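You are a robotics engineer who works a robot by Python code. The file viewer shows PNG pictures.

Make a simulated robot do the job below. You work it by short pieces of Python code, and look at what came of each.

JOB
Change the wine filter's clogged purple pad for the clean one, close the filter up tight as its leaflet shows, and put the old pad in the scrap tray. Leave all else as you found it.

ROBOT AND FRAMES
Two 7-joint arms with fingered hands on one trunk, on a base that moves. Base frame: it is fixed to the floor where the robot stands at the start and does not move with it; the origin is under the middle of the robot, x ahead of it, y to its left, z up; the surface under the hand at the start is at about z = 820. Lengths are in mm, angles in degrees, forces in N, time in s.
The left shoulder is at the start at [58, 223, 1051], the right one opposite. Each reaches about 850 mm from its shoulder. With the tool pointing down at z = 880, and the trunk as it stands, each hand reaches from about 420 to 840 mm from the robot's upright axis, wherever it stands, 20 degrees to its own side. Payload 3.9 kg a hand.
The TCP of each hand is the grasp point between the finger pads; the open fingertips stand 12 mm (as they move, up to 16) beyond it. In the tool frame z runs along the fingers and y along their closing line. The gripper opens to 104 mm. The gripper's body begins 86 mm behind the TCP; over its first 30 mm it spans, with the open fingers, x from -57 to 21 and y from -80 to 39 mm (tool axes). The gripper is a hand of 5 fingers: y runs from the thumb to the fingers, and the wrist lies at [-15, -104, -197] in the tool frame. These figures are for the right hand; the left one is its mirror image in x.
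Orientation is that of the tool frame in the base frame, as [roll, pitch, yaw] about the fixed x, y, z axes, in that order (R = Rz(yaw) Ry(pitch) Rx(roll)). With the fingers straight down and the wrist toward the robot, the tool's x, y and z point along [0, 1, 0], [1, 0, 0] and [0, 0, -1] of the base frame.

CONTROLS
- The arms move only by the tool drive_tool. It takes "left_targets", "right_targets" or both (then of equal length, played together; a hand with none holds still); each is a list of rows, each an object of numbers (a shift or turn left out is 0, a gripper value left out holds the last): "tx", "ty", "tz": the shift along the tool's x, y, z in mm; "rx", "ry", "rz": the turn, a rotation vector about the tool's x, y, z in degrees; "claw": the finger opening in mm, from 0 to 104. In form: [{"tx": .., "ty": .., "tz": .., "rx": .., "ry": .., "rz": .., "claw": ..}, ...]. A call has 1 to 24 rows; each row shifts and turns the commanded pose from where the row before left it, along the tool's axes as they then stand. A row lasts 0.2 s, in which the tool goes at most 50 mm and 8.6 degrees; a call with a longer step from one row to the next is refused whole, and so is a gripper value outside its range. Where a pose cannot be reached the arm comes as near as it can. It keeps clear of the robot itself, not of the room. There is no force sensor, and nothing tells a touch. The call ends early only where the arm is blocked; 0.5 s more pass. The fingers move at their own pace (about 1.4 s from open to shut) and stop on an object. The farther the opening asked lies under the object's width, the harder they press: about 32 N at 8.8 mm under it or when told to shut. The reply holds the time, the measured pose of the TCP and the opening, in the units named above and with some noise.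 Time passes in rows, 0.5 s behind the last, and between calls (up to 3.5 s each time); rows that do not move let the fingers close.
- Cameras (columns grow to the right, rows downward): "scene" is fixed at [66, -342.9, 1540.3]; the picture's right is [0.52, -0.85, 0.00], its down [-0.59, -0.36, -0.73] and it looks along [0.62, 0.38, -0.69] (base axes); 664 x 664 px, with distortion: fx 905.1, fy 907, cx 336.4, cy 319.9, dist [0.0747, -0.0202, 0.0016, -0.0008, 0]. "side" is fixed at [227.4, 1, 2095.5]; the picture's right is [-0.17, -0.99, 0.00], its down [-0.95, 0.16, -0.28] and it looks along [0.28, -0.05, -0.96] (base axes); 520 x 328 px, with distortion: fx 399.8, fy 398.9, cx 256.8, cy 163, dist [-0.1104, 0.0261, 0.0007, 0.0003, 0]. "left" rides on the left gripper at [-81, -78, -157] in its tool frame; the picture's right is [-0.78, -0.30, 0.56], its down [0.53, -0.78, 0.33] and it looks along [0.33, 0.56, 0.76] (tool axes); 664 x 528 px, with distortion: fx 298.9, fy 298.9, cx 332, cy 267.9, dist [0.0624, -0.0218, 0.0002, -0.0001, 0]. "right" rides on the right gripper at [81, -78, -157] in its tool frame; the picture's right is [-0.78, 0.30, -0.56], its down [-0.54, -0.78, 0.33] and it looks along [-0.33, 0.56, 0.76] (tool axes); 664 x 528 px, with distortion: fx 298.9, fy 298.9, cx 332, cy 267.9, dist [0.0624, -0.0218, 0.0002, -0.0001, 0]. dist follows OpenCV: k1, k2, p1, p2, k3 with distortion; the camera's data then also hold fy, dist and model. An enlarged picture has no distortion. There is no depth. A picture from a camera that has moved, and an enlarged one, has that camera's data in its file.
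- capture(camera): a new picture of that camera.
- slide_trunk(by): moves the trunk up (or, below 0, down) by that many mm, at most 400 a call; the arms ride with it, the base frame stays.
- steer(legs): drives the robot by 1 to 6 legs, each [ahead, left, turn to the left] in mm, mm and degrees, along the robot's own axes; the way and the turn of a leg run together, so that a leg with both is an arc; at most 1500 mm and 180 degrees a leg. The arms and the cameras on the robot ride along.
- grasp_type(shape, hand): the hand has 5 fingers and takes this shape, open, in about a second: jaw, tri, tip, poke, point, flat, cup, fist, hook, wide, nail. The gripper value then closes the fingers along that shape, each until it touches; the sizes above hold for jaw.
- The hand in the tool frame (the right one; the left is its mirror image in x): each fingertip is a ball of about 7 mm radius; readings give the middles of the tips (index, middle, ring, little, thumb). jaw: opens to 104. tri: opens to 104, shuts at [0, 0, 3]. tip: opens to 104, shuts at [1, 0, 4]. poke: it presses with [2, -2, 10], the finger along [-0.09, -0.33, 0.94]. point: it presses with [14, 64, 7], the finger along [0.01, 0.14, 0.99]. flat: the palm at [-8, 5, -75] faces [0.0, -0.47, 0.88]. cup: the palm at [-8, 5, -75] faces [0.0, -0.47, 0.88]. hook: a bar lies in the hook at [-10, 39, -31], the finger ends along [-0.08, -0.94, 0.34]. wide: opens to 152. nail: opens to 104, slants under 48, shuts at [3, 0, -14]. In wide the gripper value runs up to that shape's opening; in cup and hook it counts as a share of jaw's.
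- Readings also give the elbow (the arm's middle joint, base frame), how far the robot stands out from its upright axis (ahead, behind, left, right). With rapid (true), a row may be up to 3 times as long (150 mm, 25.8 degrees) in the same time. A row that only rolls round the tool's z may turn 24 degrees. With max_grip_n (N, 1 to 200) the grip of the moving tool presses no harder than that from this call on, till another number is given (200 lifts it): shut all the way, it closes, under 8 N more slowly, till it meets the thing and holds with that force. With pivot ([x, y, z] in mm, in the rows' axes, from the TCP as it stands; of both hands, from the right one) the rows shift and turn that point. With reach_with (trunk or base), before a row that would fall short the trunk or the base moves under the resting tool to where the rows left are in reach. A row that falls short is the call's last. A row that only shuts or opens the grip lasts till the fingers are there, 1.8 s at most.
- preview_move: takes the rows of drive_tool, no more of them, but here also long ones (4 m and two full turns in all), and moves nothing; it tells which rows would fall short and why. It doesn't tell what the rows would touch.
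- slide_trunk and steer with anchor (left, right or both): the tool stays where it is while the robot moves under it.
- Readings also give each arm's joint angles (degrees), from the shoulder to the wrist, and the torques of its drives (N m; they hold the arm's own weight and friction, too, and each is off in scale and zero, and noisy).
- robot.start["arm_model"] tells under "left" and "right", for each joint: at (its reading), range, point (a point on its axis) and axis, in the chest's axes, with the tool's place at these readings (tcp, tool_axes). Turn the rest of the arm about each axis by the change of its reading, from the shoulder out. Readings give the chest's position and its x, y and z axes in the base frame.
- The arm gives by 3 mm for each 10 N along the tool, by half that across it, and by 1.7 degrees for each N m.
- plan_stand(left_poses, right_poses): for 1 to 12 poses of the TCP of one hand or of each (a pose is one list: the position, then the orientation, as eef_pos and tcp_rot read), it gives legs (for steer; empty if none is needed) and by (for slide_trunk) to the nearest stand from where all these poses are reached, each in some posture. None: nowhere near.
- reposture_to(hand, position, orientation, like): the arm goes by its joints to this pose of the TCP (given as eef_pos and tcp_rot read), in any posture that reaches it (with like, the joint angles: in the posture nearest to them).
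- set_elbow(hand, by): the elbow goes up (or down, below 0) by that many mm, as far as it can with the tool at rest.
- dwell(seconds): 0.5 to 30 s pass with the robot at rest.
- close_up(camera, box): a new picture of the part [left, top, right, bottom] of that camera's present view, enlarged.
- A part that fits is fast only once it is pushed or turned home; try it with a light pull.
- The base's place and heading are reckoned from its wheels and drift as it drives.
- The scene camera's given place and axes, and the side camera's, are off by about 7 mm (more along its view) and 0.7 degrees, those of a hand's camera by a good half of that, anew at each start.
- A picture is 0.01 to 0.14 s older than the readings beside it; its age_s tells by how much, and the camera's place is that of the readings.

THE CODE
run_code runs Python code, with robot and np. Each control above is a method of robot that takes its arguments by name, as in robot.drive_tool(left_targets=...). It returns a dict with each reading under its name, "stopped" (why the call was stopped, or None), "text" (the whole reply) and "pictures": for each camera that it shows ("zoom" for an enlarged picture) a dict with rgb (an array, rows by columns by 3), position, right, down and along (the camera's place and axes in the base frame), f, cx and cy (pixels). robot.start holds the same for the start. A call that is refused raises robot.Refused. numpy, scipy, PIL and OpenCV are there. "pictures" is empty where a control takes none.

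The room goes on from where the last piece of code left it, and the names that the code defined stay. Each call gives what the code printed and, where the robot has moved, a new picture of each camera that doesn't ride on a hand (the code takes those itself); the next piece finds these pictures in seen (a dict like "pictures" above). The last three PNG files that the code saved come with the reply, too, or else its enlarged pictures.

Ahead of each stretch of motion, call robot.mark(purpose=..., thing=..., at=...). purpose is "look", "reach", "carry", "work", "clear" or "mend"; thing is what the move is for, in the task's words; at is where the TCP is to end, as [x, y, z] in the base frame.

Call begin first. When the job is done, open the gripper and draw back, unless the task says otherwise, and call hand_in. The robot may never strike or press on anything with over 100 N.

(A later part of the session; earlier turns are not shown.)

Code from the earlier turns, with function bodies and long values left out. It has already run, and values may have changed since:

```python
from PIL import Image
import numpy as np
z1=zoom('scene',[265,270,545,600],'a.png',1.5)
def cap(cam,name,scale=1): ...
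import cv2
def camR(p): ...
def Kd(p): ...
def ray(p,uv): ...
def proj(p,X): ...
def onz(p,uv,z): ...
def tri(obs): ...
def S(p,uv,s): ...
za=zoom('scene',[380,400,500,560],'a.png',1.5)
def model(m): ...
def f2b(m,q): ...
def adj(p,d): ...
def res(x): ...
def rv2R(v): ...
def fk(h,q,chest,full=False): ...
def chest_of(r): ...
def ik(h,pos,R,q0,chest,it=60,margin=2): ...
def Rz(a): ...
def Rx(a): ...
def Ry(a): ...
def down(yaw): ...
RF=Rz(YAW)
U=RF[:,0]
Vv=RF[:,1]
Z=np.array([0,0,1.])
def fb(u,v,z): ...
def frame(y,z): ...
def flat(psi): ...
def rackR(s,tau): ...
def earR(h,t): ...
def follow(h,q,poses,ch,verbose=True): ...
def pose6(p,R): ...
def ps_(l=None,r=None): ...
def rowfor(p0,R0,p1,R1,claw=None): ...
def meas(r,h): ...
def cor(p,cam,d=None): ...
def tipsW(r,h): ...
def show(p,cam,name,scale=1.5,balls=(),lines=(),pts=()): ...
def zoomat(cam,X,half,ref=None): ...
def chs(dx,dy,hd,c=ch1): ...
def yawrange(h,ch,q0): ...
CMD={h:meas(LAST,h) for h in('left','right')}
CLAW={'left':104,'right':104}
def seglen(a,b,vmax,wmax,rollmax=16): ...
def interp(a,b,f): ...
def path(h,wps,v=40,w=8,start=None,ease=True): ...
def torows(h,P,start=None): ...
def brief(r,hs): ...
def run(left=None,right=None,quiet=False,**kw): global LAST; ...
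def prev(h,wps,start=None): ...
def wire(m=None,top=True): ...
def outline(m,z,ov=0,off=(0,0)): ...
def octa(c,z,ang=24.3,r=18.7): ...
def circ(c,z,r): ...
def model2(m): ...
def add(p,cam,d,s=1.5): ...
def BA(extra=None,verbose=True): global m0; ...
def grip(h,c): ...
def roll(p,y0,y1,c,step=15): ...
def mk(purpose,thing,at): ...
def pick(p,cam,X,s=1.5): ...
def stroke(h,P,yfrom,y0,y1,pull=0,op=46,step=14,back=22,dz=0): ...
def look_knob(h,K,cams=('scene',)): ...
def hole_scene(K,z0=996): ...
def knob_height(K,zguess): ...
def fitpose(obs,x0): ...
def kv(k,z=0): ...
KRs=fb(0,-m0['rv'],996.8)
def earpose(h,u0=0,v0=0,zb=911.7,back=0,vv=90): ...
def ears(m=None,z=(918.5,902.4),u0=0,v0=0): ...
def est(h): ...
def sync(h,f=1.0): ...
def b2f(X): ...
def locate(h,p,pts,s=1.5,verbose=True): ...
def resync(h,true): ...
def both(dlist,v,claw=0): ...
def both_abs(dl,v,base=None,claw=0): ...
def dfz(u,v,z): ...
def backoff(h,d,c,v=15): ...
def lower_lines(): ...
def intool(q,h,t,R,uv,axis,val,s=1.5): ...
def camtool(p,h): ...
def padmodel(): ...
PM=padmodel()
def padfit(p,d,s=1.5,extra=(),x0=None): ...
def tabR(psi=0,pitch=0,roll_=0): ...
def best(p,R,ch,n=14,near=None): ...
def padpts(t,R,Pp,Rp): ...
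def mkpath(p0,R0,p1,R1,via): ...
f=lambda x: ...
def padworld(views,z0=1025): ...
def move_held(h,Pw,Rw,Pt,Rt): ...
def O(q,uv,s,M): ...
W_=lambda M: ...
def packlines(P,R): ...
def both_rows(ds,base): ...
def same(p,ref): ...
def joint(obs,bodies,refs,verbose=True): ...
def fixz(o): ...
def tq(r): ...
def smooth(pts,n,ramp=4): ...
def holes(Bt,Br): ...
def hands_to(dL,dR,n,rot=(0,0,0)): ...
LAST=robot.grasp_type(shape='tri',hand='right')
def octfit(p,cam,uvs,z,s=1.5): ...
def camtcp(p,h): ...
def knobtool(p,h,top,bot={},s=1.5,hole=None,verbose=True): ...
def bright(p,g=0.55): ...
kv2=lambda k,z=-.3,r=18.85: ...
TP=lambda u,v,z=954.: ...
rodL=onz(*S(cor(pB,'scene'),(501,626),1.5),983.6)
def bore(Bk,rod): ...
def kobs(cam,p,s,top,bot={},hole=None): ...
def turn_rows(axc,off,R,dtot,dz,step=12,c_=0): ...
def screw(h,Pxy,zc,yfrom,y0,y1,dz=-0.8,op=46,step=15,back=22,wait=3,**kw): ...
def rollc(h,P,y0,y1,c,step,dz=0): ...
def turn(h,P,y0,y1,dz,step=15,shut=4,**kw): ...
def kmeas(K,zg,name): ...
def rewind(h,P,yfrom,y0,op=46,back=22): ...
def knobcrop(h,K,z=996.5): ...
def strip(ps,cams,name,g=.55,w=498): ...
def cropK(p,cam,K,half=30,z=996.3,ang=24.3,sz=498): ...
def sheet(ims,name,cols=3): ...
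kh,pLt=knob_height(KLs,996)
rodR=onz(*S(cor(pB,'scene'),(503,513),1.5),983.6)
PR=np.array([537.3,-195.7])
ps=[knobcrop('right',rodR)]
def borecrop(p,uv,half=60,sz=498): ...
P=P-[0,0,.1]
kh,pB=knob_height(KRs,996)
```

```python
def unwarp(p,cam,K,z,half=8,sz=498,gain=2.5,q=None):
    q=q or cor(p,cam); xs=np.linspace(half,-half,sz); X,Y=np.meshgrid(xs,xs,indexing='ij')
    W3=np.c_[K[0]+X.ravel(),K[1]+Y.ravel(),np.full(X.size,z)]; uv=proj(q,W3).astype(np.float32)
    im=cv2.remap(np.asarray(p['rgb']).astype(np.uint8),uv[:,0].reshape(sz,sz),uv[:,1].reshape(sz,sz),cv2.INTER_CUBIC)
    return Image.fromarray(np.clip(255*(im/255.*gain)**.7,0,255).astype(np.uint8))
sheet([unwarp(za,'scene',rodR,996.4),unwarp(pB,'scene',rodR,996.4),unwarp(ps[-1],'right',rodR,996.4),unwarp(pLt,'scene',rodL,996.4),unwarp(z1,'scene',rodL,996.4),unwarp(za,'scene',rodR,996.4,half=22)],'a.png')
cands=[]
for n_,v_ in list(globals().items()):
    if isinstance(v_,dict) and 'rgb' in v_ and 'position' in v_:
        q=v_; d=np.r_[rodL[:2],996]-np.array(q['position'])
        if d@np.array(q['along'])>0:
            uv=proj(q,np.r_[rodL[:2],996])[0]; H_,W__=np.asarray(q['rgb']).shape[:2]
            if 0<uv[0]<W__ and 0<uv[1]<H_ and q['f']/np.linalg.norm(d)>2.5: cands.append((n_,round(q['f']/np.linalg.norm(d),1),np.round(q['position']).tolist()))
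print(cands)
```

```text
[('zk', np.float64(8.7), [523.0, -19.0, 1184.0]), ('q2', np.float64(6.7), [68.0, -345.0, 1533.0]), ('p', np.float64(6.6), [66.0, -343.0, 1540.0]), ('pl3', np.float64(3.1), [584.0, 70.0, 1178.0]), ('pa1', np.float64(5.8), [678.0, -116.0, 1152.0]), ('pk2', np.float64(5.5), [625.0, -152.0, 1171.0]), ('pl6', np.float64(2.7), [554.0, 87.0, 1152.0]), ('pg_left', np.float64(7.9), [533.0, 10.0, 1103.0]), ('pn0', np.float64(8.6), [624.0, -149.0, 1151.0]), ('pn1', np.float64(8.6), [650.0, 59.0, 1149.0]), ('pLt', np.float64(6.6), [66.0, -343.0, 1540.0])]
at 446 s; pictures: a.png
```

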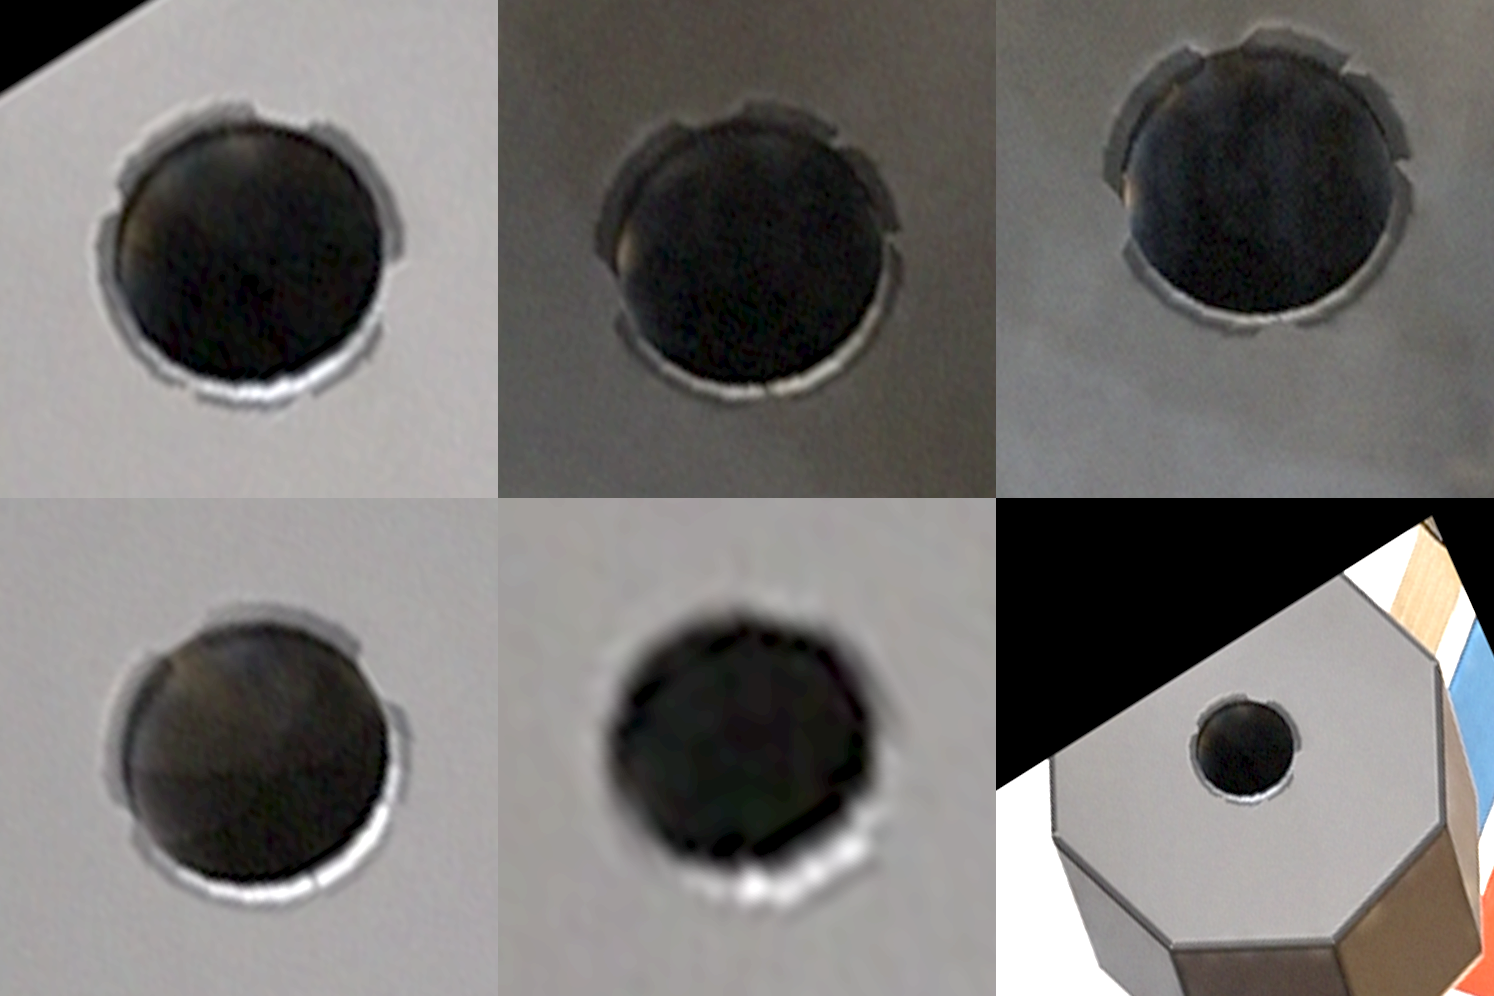

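```python
P=np.r_[PR,991.4]
rewind('right',P,-303,-195.5)
run(right=[(CMD['right'][0],CMD['right'][1],0)]*5,max_grip_n=32,quiet=True); ps=[knobcrop('right',rodR)]
turn('right',P,-195.5,-228,0,step=9,shut=0); ps.append(knobcrop('right',rodR))
kh,pB=knob_height(KRs,996); print(kh,LAST['right_fingertips'],tq(LAST)['right'])
strip(ps[-2:],None,'a.png'); sheet([unwarp(za,'scene',rodR,996.4),unwarp(pB,'scene',rodR,996.4),cropK(pB,'scene',rodR)],'b.png')
```

```text
right t 452.0 pos [ 535.2 -196.1  990.5] err [-2.1 -0.4 -0.9] rot err [-0.   0.5  1.1] grip 20.6 q [ 106.   40. -111.   84.  -40.   83.   82.]
[ 24.5 995.9   0.5] [[10.6, 16.9, 3.0], [-8.9, 21.7, 3.3], [-25.0, -3.9, -66.2], [-37.1, -5.7, -70.9], [-10.6, -20.5, 1.2]] [16.0, -1.7, 7.9, -1.5, 1.0, -1.2, 0.2]
at 452 s; pictures: scene, side, a.png, b.png
```

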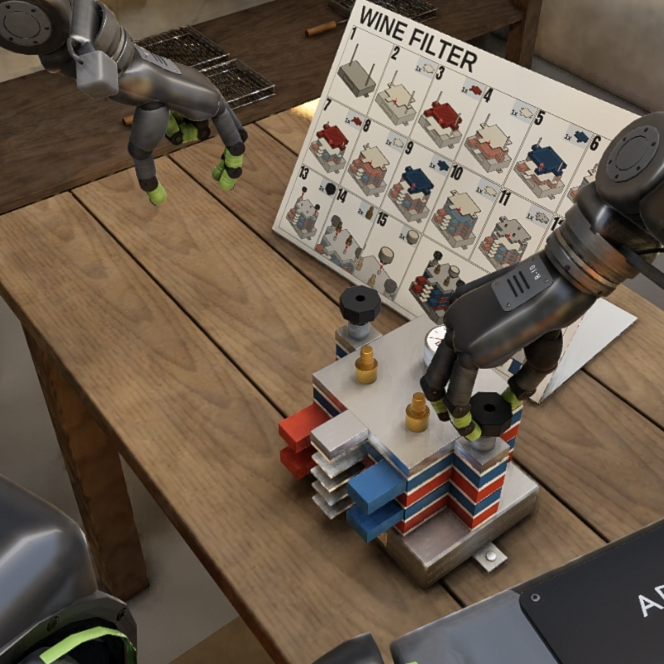

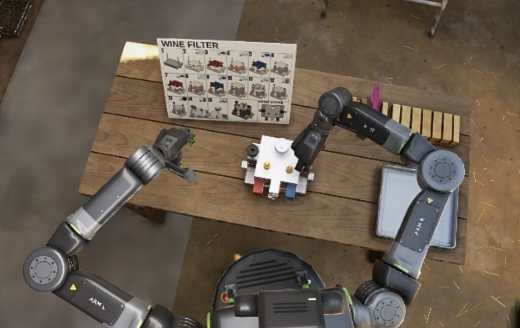

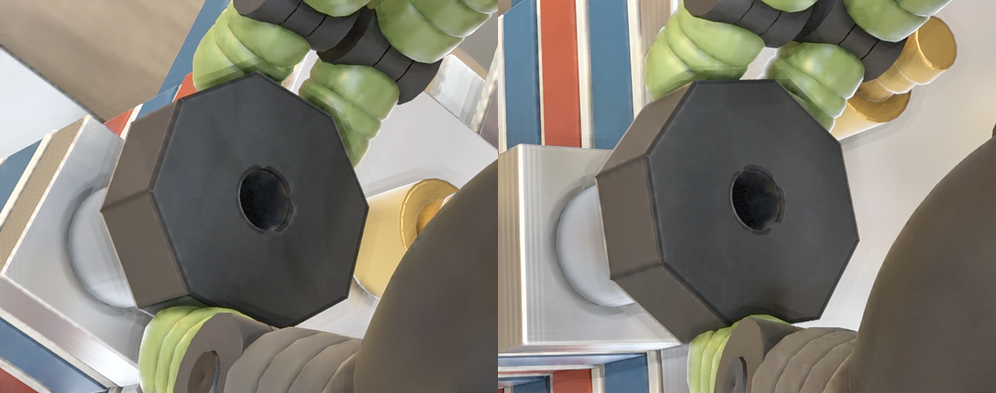

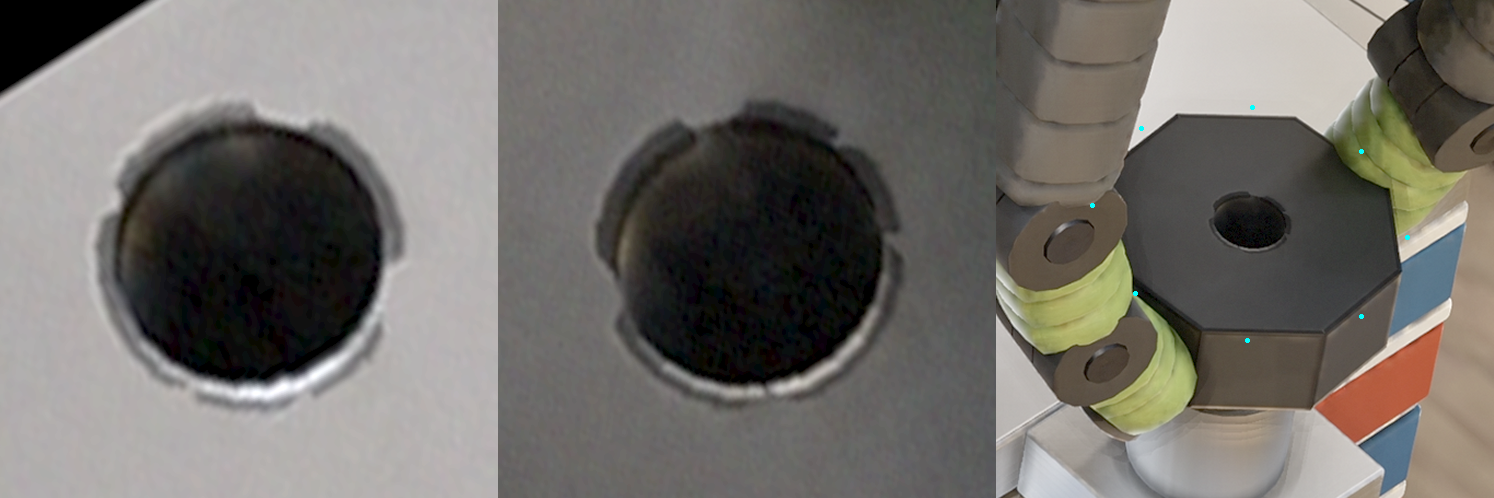

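```python
print(PM)
pA=zoomat('side',fb(100,-400,860),260); show(pA,'side','a.png',scale=3)
p=robot.capture(camera='right')['pictures']['right']; show(p,'right','b.png')
p=robot.capture(camera='left')['pictures']['left']; show(p,'left','c.png')
```

```text
{'tabOR': (-105.2384464839122, -13.494421946977404, 0), 'tabOL': (-105.2384464839122, 13.494421946977404, 0), 'tabRR': (-65.41917937378042, -13.494421946977404, 0), 'tabRL': (-65.41917937378042, 13.494421946977404, 0), 'FR': (-65.41917937378042, -65.34298086975389, 0), 'FL': (-65.41917937378042, 65.34298086975389, 0), 'BR': (65.41917937378042, -65.34298086975389, 0), 'BL': (65.41917937378042, 65.34298086975389, 0), 'earRoot': (-15.67068177416495, -65.34298086975389, 0), 'earOF': (-15.67068177416495, -97.40799099262487, 0), 'earOB': (15.67068177416495, -97.40799099262487, 0), 'earRB': (15.67068177416495, -65.34298086975389, 0), 'LearRoot': (-15.67068177416495, 65.34298086975389, 0), 'LearOF': (-15.67068177416495, 97.40799099262487, 0), 'LearOB': (15.67068177416495, 97.40799099262487, 0), 'LearRB': (15.67068177416495, 65.34298086975389, 0), 'holeL': (0, 81.83317010035637, 0), 'holeR': (0, -81.83317010035637, 0)}
at 452 s; pictures: a.png, b.png, c.png
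```

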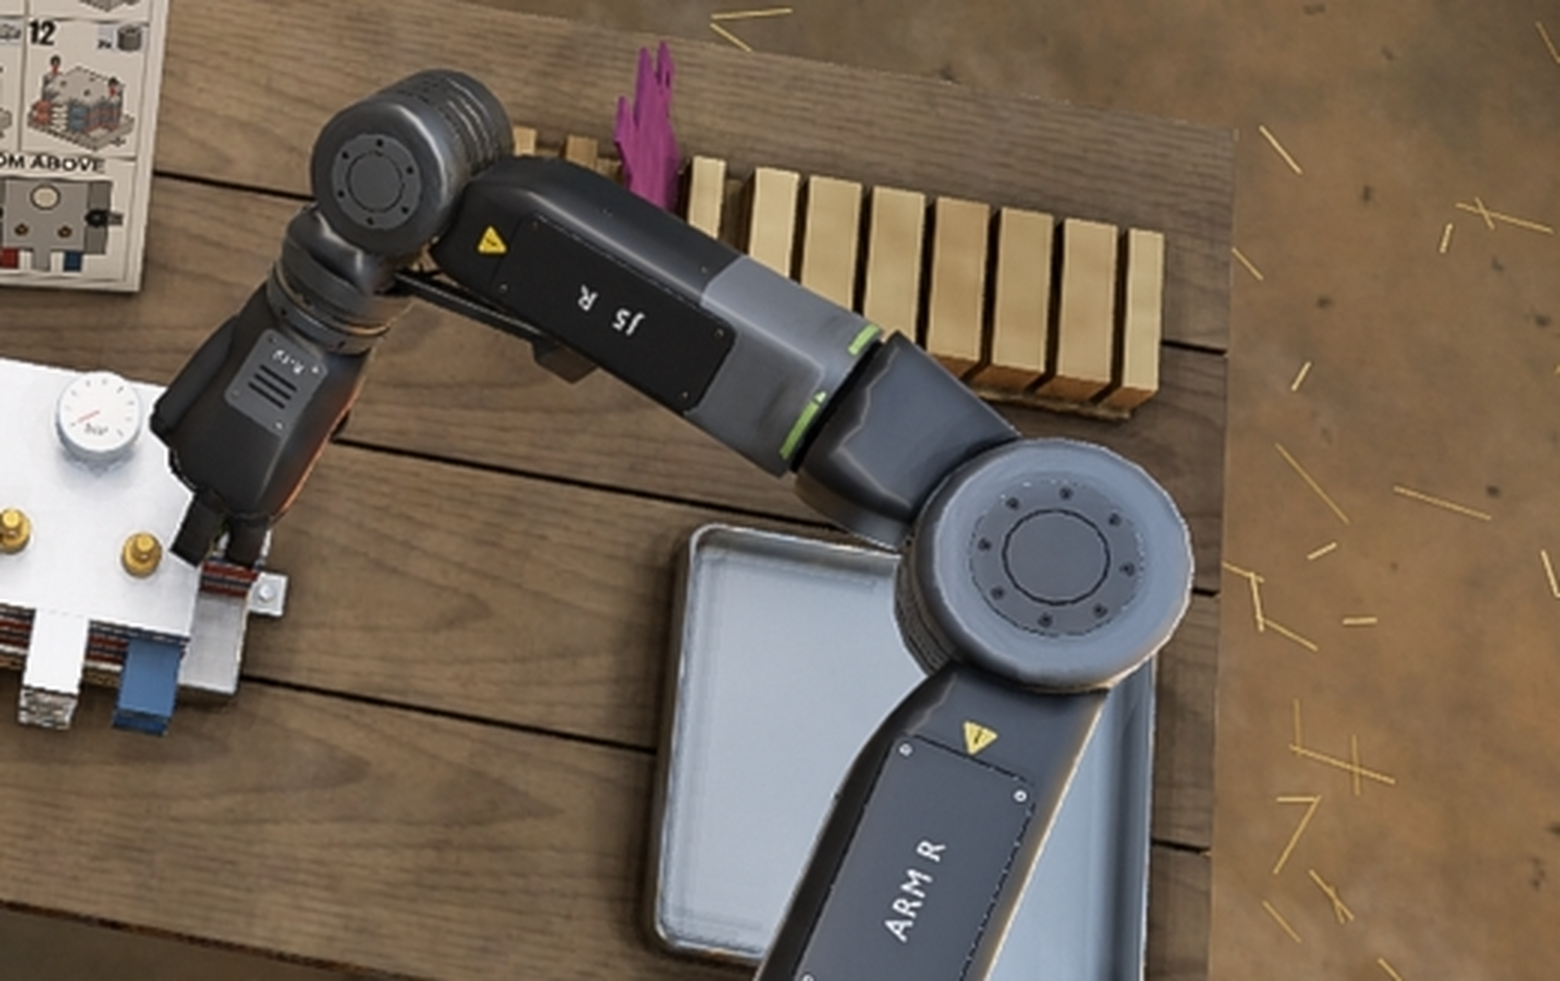

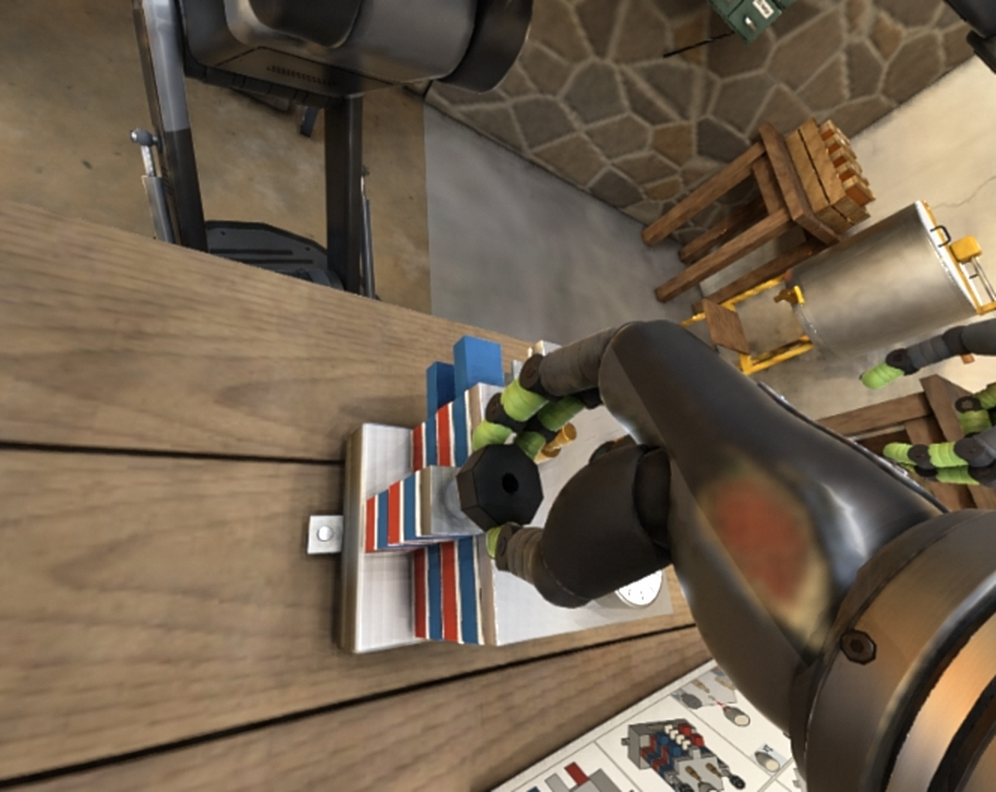

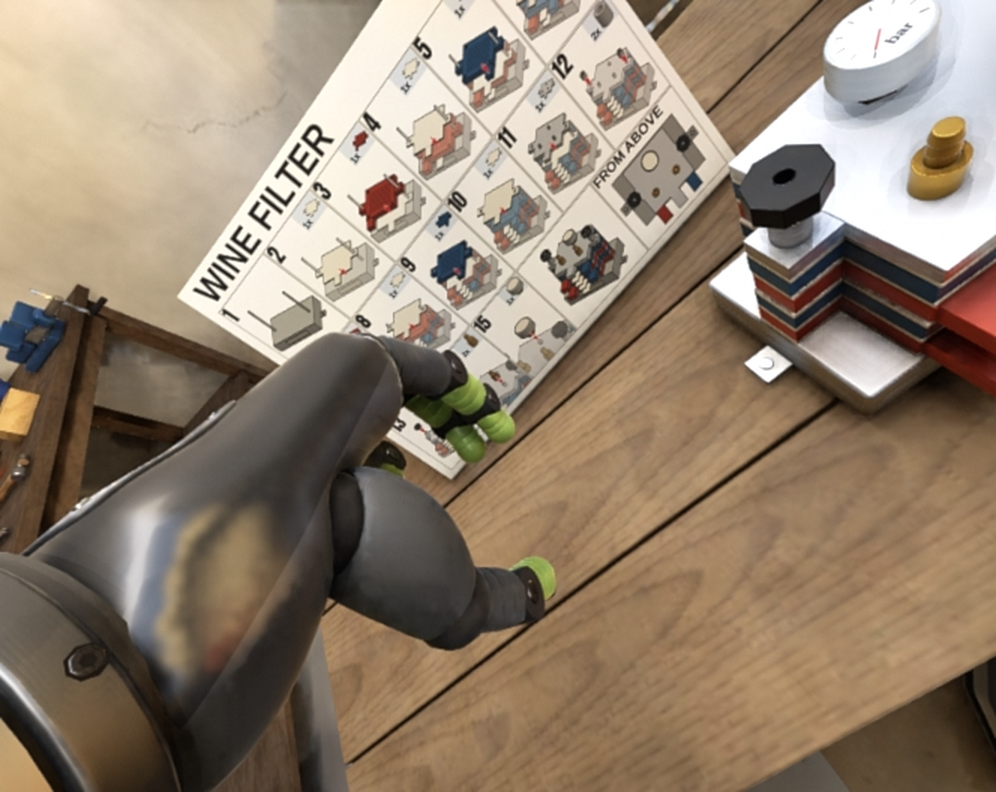

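```python
qa=cor(pA,'side')
for nm,uv,z in(('rim back left',(697,527),845),('rim front left',(652,945),845),('floor back left',(706,560),822),('floor front left',(672,925),822)):
    print(nm,b2f(onz(*S(qa,uv,3),z)).round())
def padR(lam,tau=0,psi=0):
    """pad leaning lam deg (tab toward +v), thumb on its upper face; hand turned by tau in the pad's plane; all turned by psi about z"""
    l=np.radians(lam); d=-Vv*np.sin(l)-Z*np.cos(l); n=-Vv*np.cos(l)+Z*np.sin(l); t=np.radians(tau)
    return Rz(psi)@frame(-n,d*np.cos(t)+U*np.sin(t))
ch=chest_of(LAST); q0_=LAST['right_joint angles']
cR=CMD['right'][0]
for tau in(0,20,40):
    print('tau',tau)
    dd=padR(25,0)[:,2]; g=fb(249,-243,972)
    follow('right',q0_,[('up',cR+[0,0,45],down(-228)),('hover',g-70*padR(25,tau)[:,2],padR(25,tau)),('grip',g,padR(25,tau)),('lift',g-60*dd+[0,0,10],padR(25,tau)),('mid',fb(100,-330,1010),padR(45,tau)),('tray',fb(-36,-428,920),padR(58,tau)),('down',fb(-36,-425,855),padR(62,tau))],ch)
```

```text
rim back left [  77. -342.  845.]
rim front left [-161. -340.  845.]
floor back left [  66. -355.  822.]
floor front left [-145. -356.  822.]
tau 0
   up [ 110.   39. -109.   82.  -38.   87.   85.] err 0.000 worst 0.000 elbow [ 374. -441. 1256.] wrist [ 618. -263. 1234.]
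   hover [ 104.   23. -123.   19.  -47.   88.  103.] err 0.055 worst 0.055 elbow [ 422. -361. 1236.] wrist [ 720. -416. 1257.]
   grip [  93.   19. -122.    4.  -46.   90.   92.] err 0.025 worst 0.025 elbow [ 436. -336. 1178.] wrist [ 723. -433. 1186.]
   lift [ 105.   23. -126.   19.  -45.   88.  102.] err 0.054 worst 0.161 elbow [ 421. -363. 1237.] wrist [ 718. -420. 1257.]
   mid [ 132.   49. -145.   86.  -68.   77.  132.] err 0.000 worst 0.000 elbow [ 302. -486. 1311.] wrist [ 581. -406. 1223.]
   tray [ 129.   77. -145.  118. -103.   88.  150.] err 0.000 worst 0.000 elbow [ 198. -563. 1219.] wrist [ 436. -407. 1113.]
   down [ 114.   68. -145.  113. -108.   78.  158.] err 0.000 worst 0.000 elbow [ 248. -547. 1214.] wrist [ 441. -392. 1040.]
tau 20
   up [ 110.   39. -109.   82.  -38.   87.   85.] err 0.000 worst 0.000 elbow [ 374. -441. 1256.] wrist [ 618. -263. 1234.]
   hover [ 117.   43. -124.   66.  -66.   63.  116.] err 0.000 worst 0.000 elbow [ 352. -459. 1276.] wrist [ 646. -393. 1248.]
   grip [ 108.   43. -123.   59.  -64.   58.  108.] err 0.000 worst 0.000 elbow [ 362. -459. 1242.] wrist [ 659. -427. 1189.]
   lift [ 114.   40. -122.   56.  -63.   65.  110.] err 0.000 worst 0.000 elbow [ 368. -443. 1269.] wrist [ 668. -404. 1253.]
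   mid [ 135.   60. -140.  104.  -90.   71.  134.] err 0.000 worst 0.000 elbow [ 255. -526. 1288.] wrist [ 515. -387. 1219.]
   tray [ 131.   90. -145.  132. -123.   88.  141.] err 0.000 worst 0.000 elbow [ 139. -574. 1176.] wrist [ 369. -389. 1109.]
   down [ 113.   78. -145.  127. -131.   78.  155.] err 0.000 worst 0.000 elbow [ 200. -565. 1193.] wrist [ 375. -374. 1037.]
tau 40
   up [ 110.   39. -109.   82.  -38.   87.   85.] err 0.000 worst 0.000 elbow [ 374. -441. 1256.] wrist [ 618. -263. 1234.]
   hover [ 121.   57. -126.   93.  -92.   46.  127.] err 0.000 worst 0.000 elbow [ 295. -511. 1265.] wrist [ 562. -381. 1210.]
   grip [ 112.   54. -125.   81.  -86.   39.  116.] err 0.000 worst 0.000 elbow [ 317. -502. 1241.] wrist [ 597. -418. 1162.]
   lift [ 118.   51. -123.   80.  -83.   46.  117.] err 0.000 worst 0.000 elbow [ 321. -491. 1267.] wrist [ 606. -394. 1226.]
   mid [ 136.   74. -137.  118. -111.   67.  131.] err 0.000 worst 0.000 elbow [ 205. -558. 1243.] wrist [ 450. -385. 1197.]
   tray [ 130.  110. -143.  141. -144.   83.  120.] err 0.000 worst 0.000 elbow [  51. -560. 1108.] wrist [ 303. -391. 1094.]
   down [ 107.   91. -145.  135. -157.   73.  144.] err 0.000 worst 0.000 elbow [ 129. -575. 1166.] wrist [ 308. -377. 1023.]
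at 452 s; pictures: none, as the robot has not moved
```

```python
Rg=padR(25,22); g=fb(249,-243,972); hov=g-65*Rg[:,2]
WP=[(cR+[0,0,40],down(-228),50,16),(fb(110,-150,1062),interp((cR,down(-228)),(cR,Rg),.55)[1],50,36),(hov,Rg,50,26)]
prev('right',WP)
mk('clear','right knob',cR+[0,0,40])
run(right=grip('right',50),quiet=True)
mk('reach','old purple pad',g)
run(right=path('right',WP))
LAST=robot.grasp_type(shape='tip',hand='right'); CLAW['right']=104
pC=robot.capture(camera='right')['pictures']['right']; show(pC,'right','a.png',scale=2)
pA=zoomat('side',fb(249,-280,900),110); show(pA,'side','b.png',scale=3)
pB=zoomat('scene',fb(-10,0,930),135); show(pB,'scene','c.png',scale=2)
```

```text
every row is in reach
right fingertips at the last pose, as now bent (base frame): [[695.0, -384.0, 1014.0], [714.0, -385.0, 1018.0], [707.0, -374.0, 1093.0], [716.0, -375.0, 1102.0], [703.0, -419.0, 1039.0]]
right t 457.3 pos [ 698.4 -398.4 1026.8] err [-1.8  2.1  0.2] rot err [ 0.   0.  -0.1] grip 50.0 q [ 117.   45. -124.   71.  -69.   59.  118.]
at 460 s; pictures: scene, side, a.png, b.png, c.png
```

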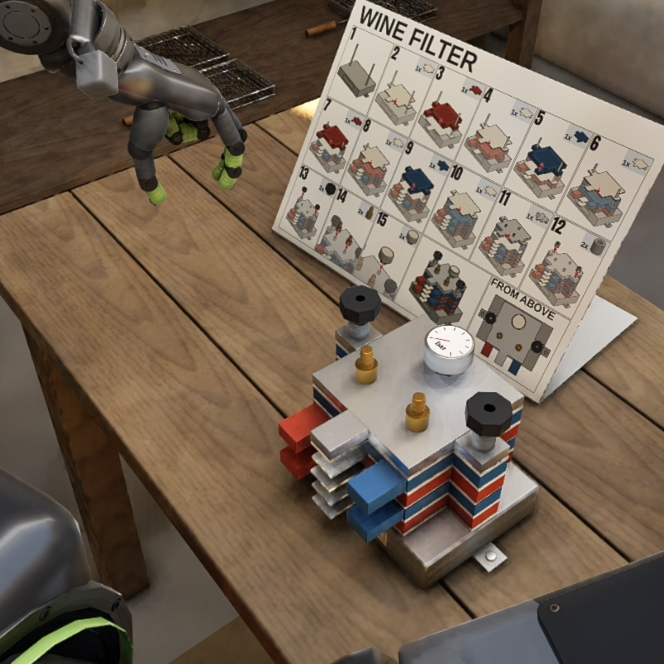

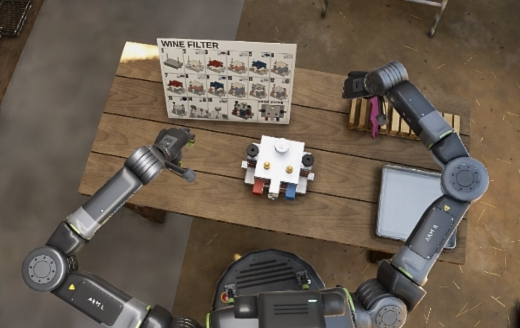

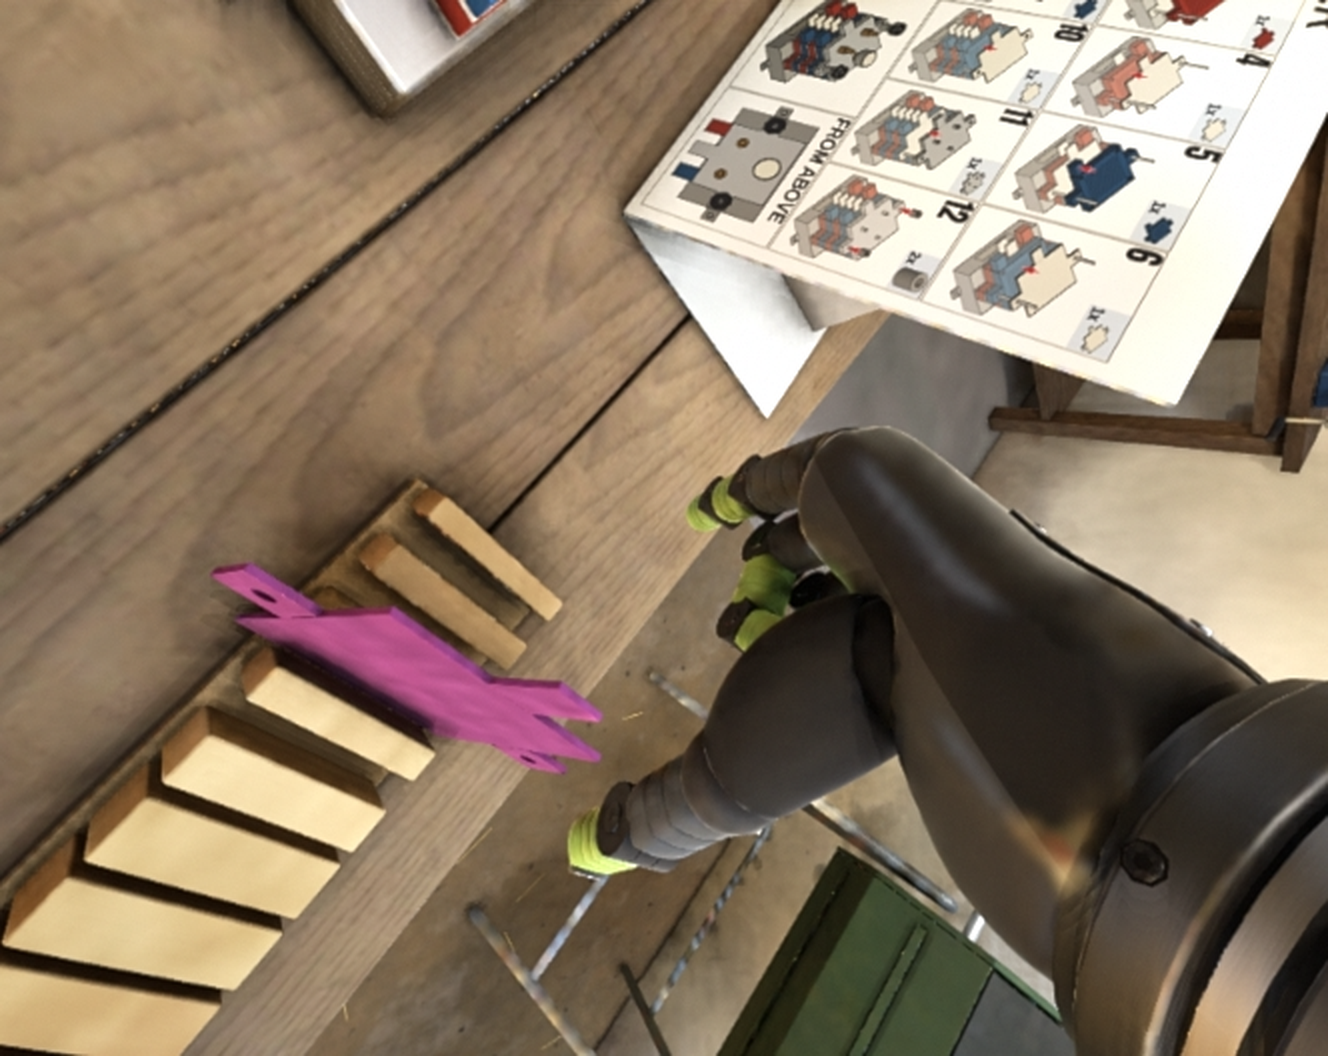

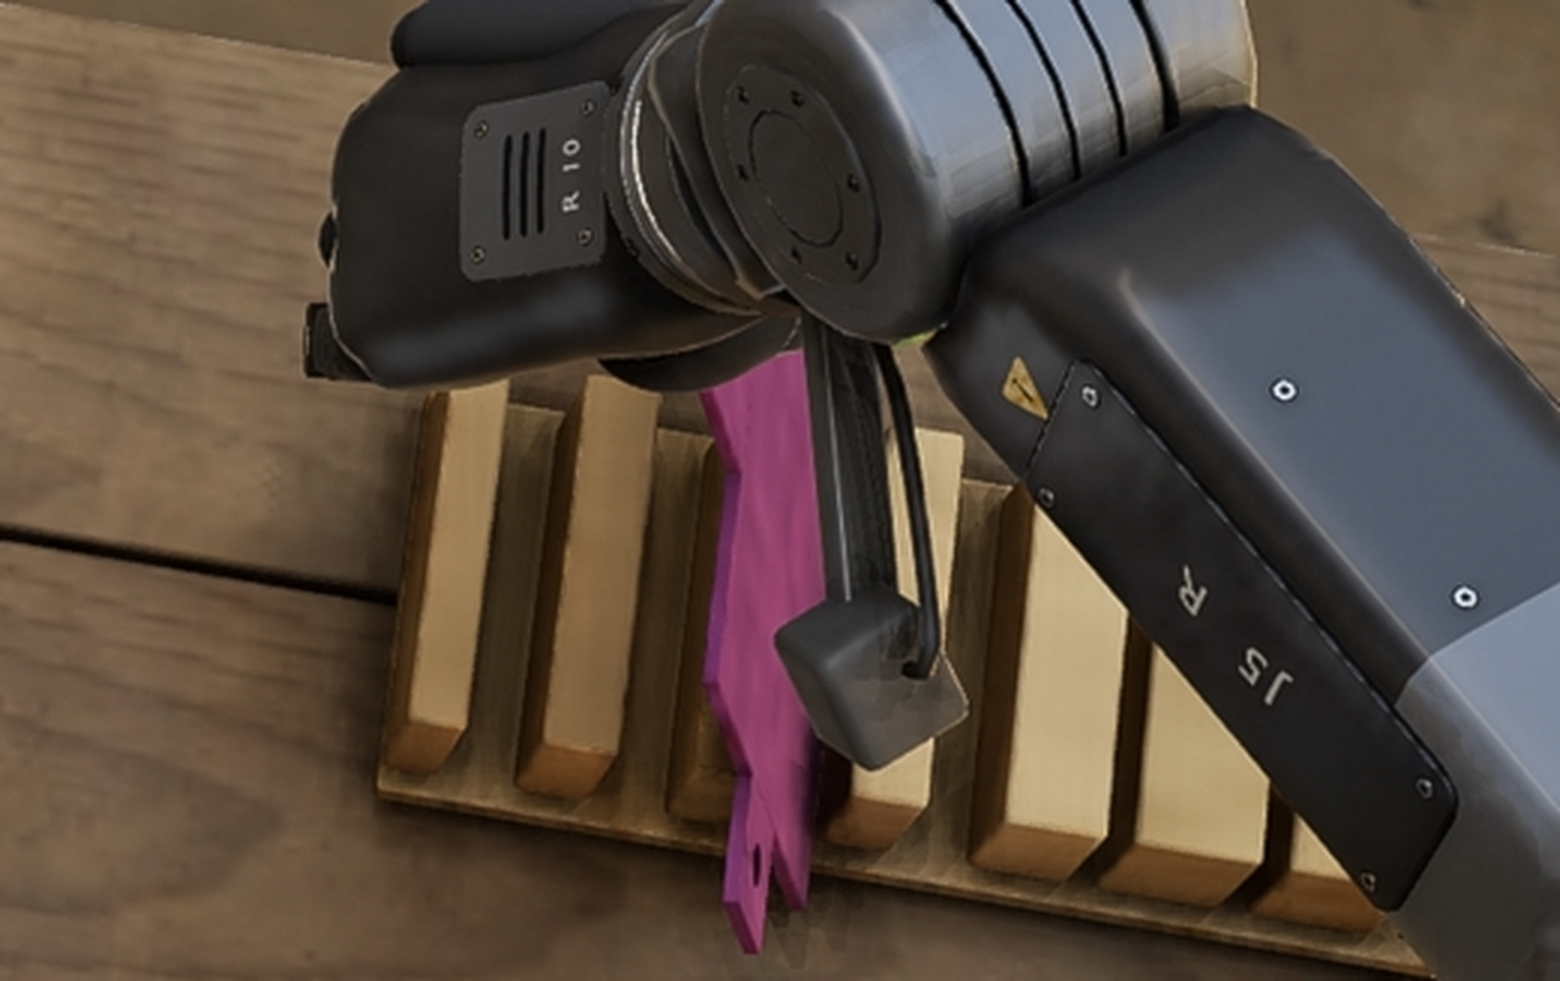

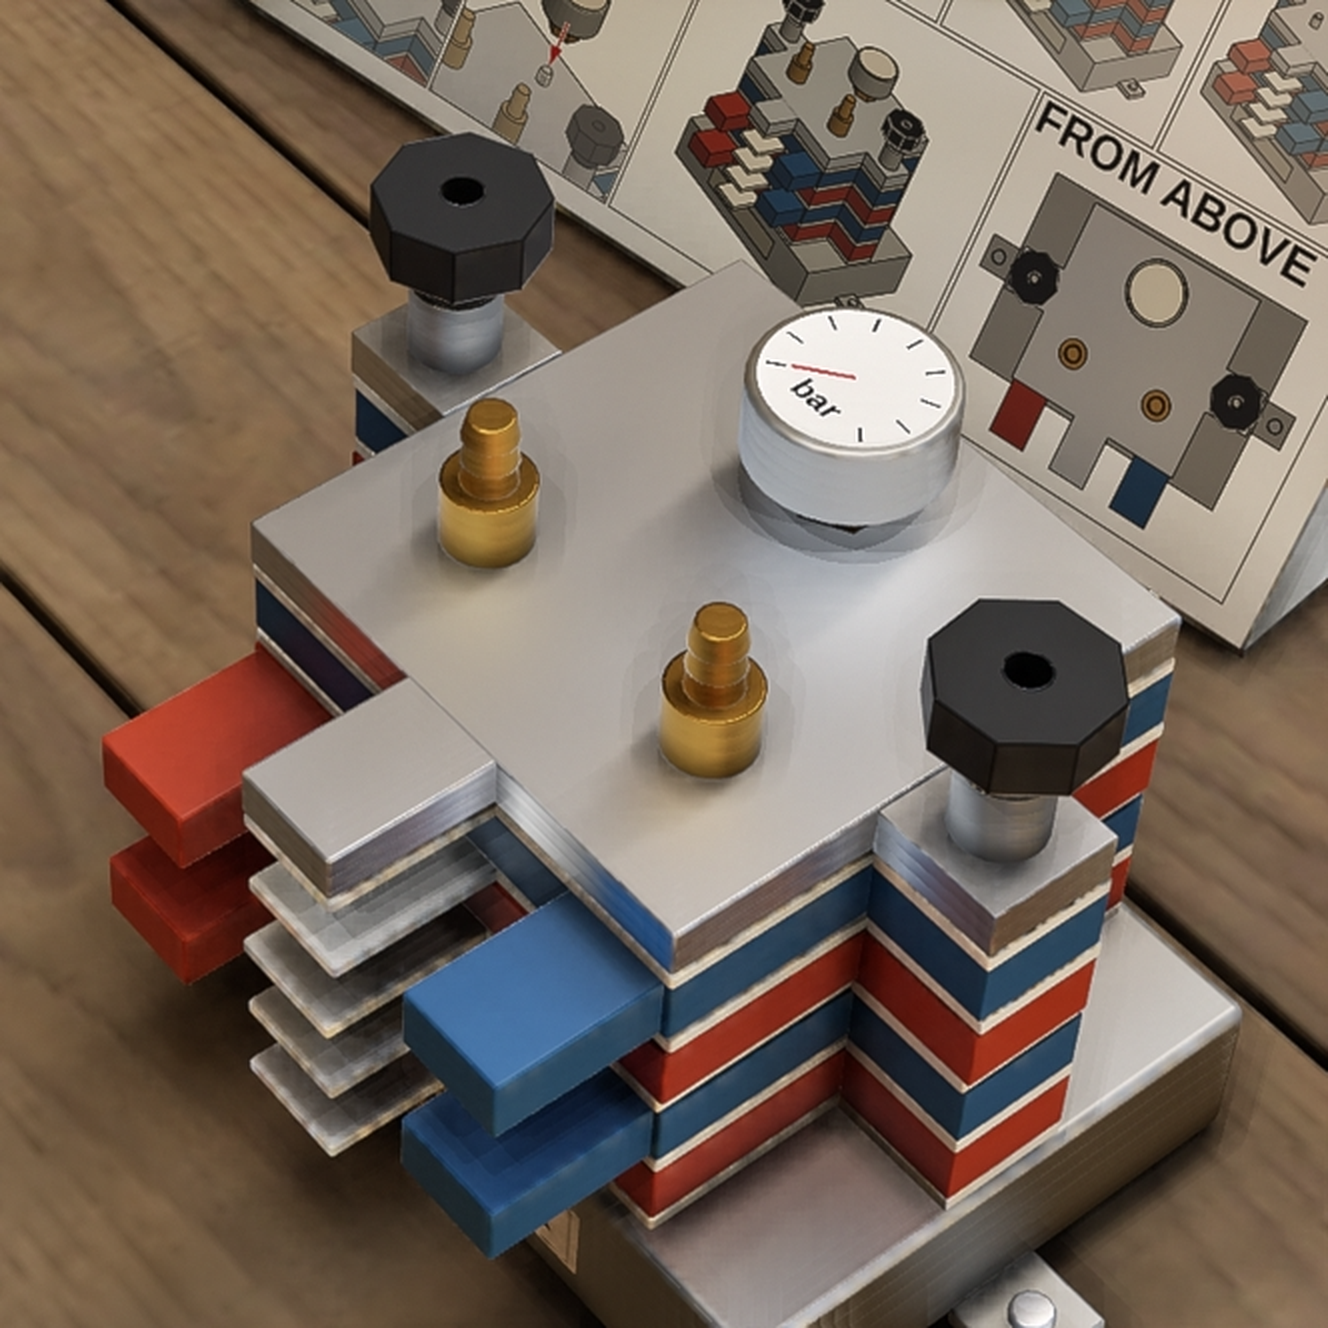

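```python
pz_=zoomat('right',fb(249,-275,915),105); show(pz_,'right','a.png',scale=2)
```

```text
at 462 s; pictures: a.png
```

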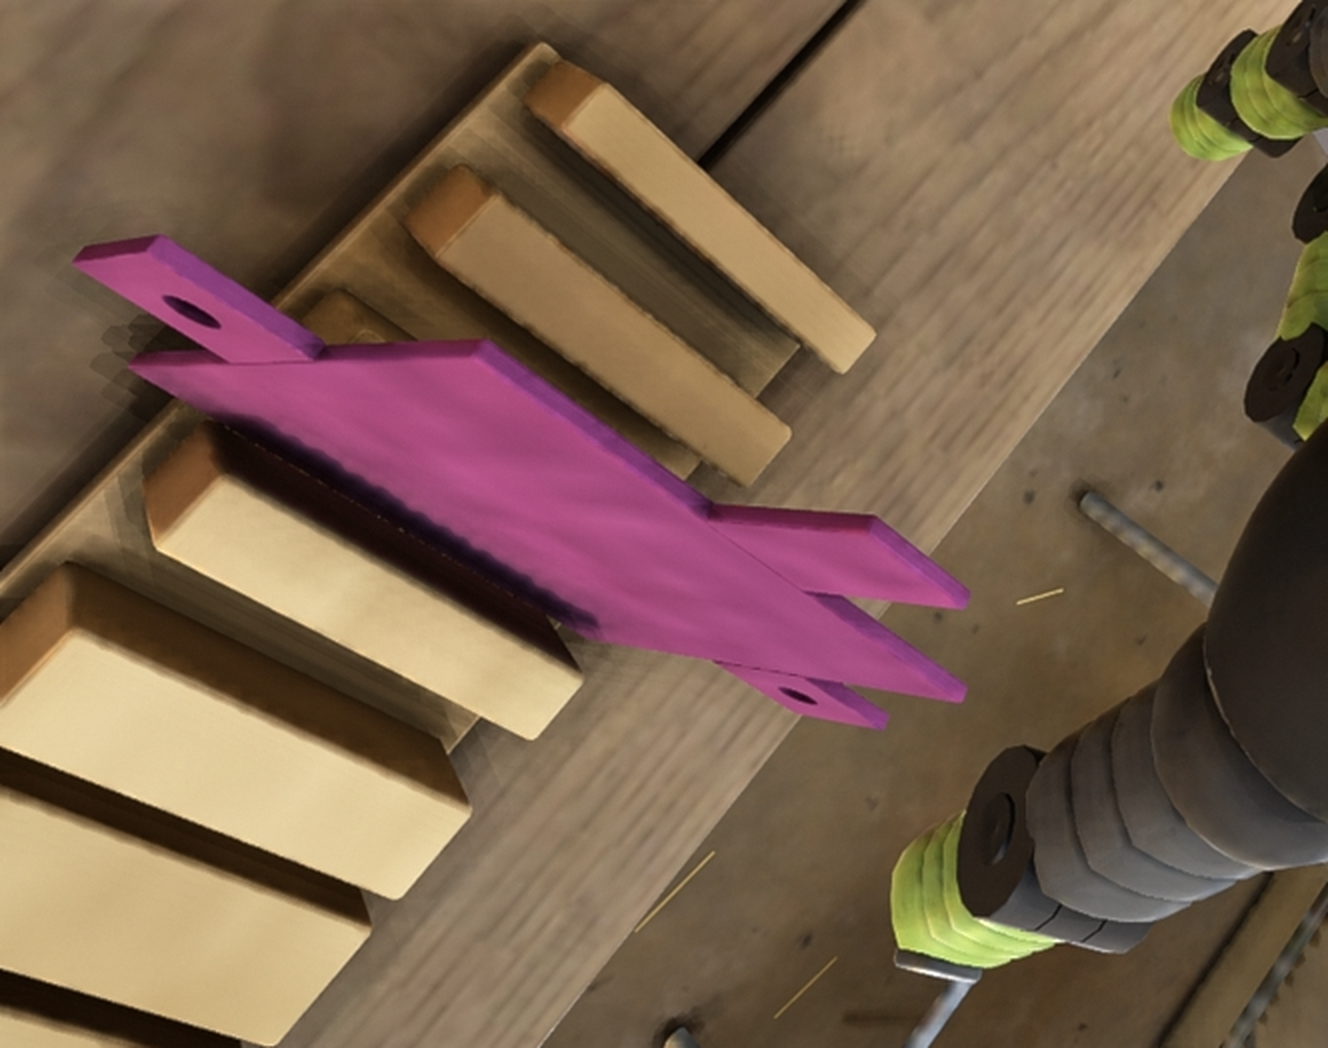

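```python
pk_={'earOB':(73,264),'earOF':(151,254),'earRoot':(314,361),'earRB':(226,363),'BR':(128,368),'FR':(478,358),'tabOR':(868,534),'tabOL':(964,609),'tabRL':(806,593),'FL':(962,703),'LearOF':(884,729),'LearOB':(799,714),'holeR':(191,311),'holeL':(797,696)}
ob=[('right',pz_,uv,2,'pad',PM[k]) for k,uv in pk_.items()]
ob+=[('side',pA,uv,3,'pad',PM[k]) for k,uv in {'FR':(719,686),'earRoot':(750,778),'earOF':(737,904),'earOB':(758,953),'BR':(804,909),'tabRR':(740,472)}.items()]
l_=np.radians(25); d_=-Vv*np.sin(l_)-Z*np.cos(l_); n__=-Vv*np.cos(l_)+Z*np.sin(l_)
B,T=joint(ob,{'pad':(fb(249,-285,887),np.c_[d_,U,n__],range(6))},{'right':pz_})
Pp,Rp=B['pad']; print('d',RF.T@Rp[:,0],'n',(RF.T@Rp[:,2]).round(3).tolist(),'lean',np.degrees(np.arcsin(Rp[2,2])))
for k in('tabOR','tabOL','BR','BL'): print(k,b2f(Pp+Rp@PM[k]))
print(LAST['right_eef_pos'],T['right'])
```

```text
res [1.8, 4.1, 2.2, 8.1, 1.1, 2.6, 0.2, 0.9, 2.3, 0.8, 1.2, 3.4, 0.6, 2.1, 2.5, 2.5, 0.6, 1.6, 1.6, 1.3]
pad [245.26, -288.26, 888.23] rot [51.17, 51.03, -79.28]
right tcp [ 221.8 -213.7 1024.2] cmd [ 224.7 -217.5 1026.6]
d [-0.  -0.4 -0.9] n [-0.003, -0.911, 0.411] lean 24.291433921743582
tabOR [ 232.  -244.9  984.2]
tabOL [ 258.9 -245.   984.1]
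BR [ 179.8 -315.   828.6]
BL [ 310.5 -315.4  828.6]
[698.6, -398.2, 1026.6] [ 698.9 -395.9 1024.2]
at 462 s; pictures: none, as the robot has not moved
```

```python
resync('right',T['right'])
Rg=padR(18,22); pin_=Pp+Rp@[-91,0,-1.8]; g=pin_-3.5*Rg[:,2]
mk('reach','old purple pad',g)
rows=path('right',[(g-24*Rg[:,2],Rg,30,9),(g,Rg,26,6)])
run(right=rows+[(g,Rg,26)])
pz2=zoomat('right',pin_,70); show(pz2,'right','a.png',balls=tipsW(LAST,'right')[[0,4]],lines=[[Pp+Rp@PM[k] for k in('FR','tabRR','tabOR','tabOL','tabRL','FL')]])
print([(Rp.T@(x-Pp)).round(1) for x in tipsW(LAST,'right')[[0,4]]])
```

```text
right t 465.0 pos [ 707.4 -439.9  977.6] err [-0.4 -3.9  4.1] rot err [-0.3 -0.1  0.1] grip 24.3 q [ 108.   50. -120.   65.  -63.   54.  106.]
[array([-95. ,   0.8, -16.8]), array([-92. ,   0.8,  24.5])]
at 465 s; pictures: scene, side, a.png
```

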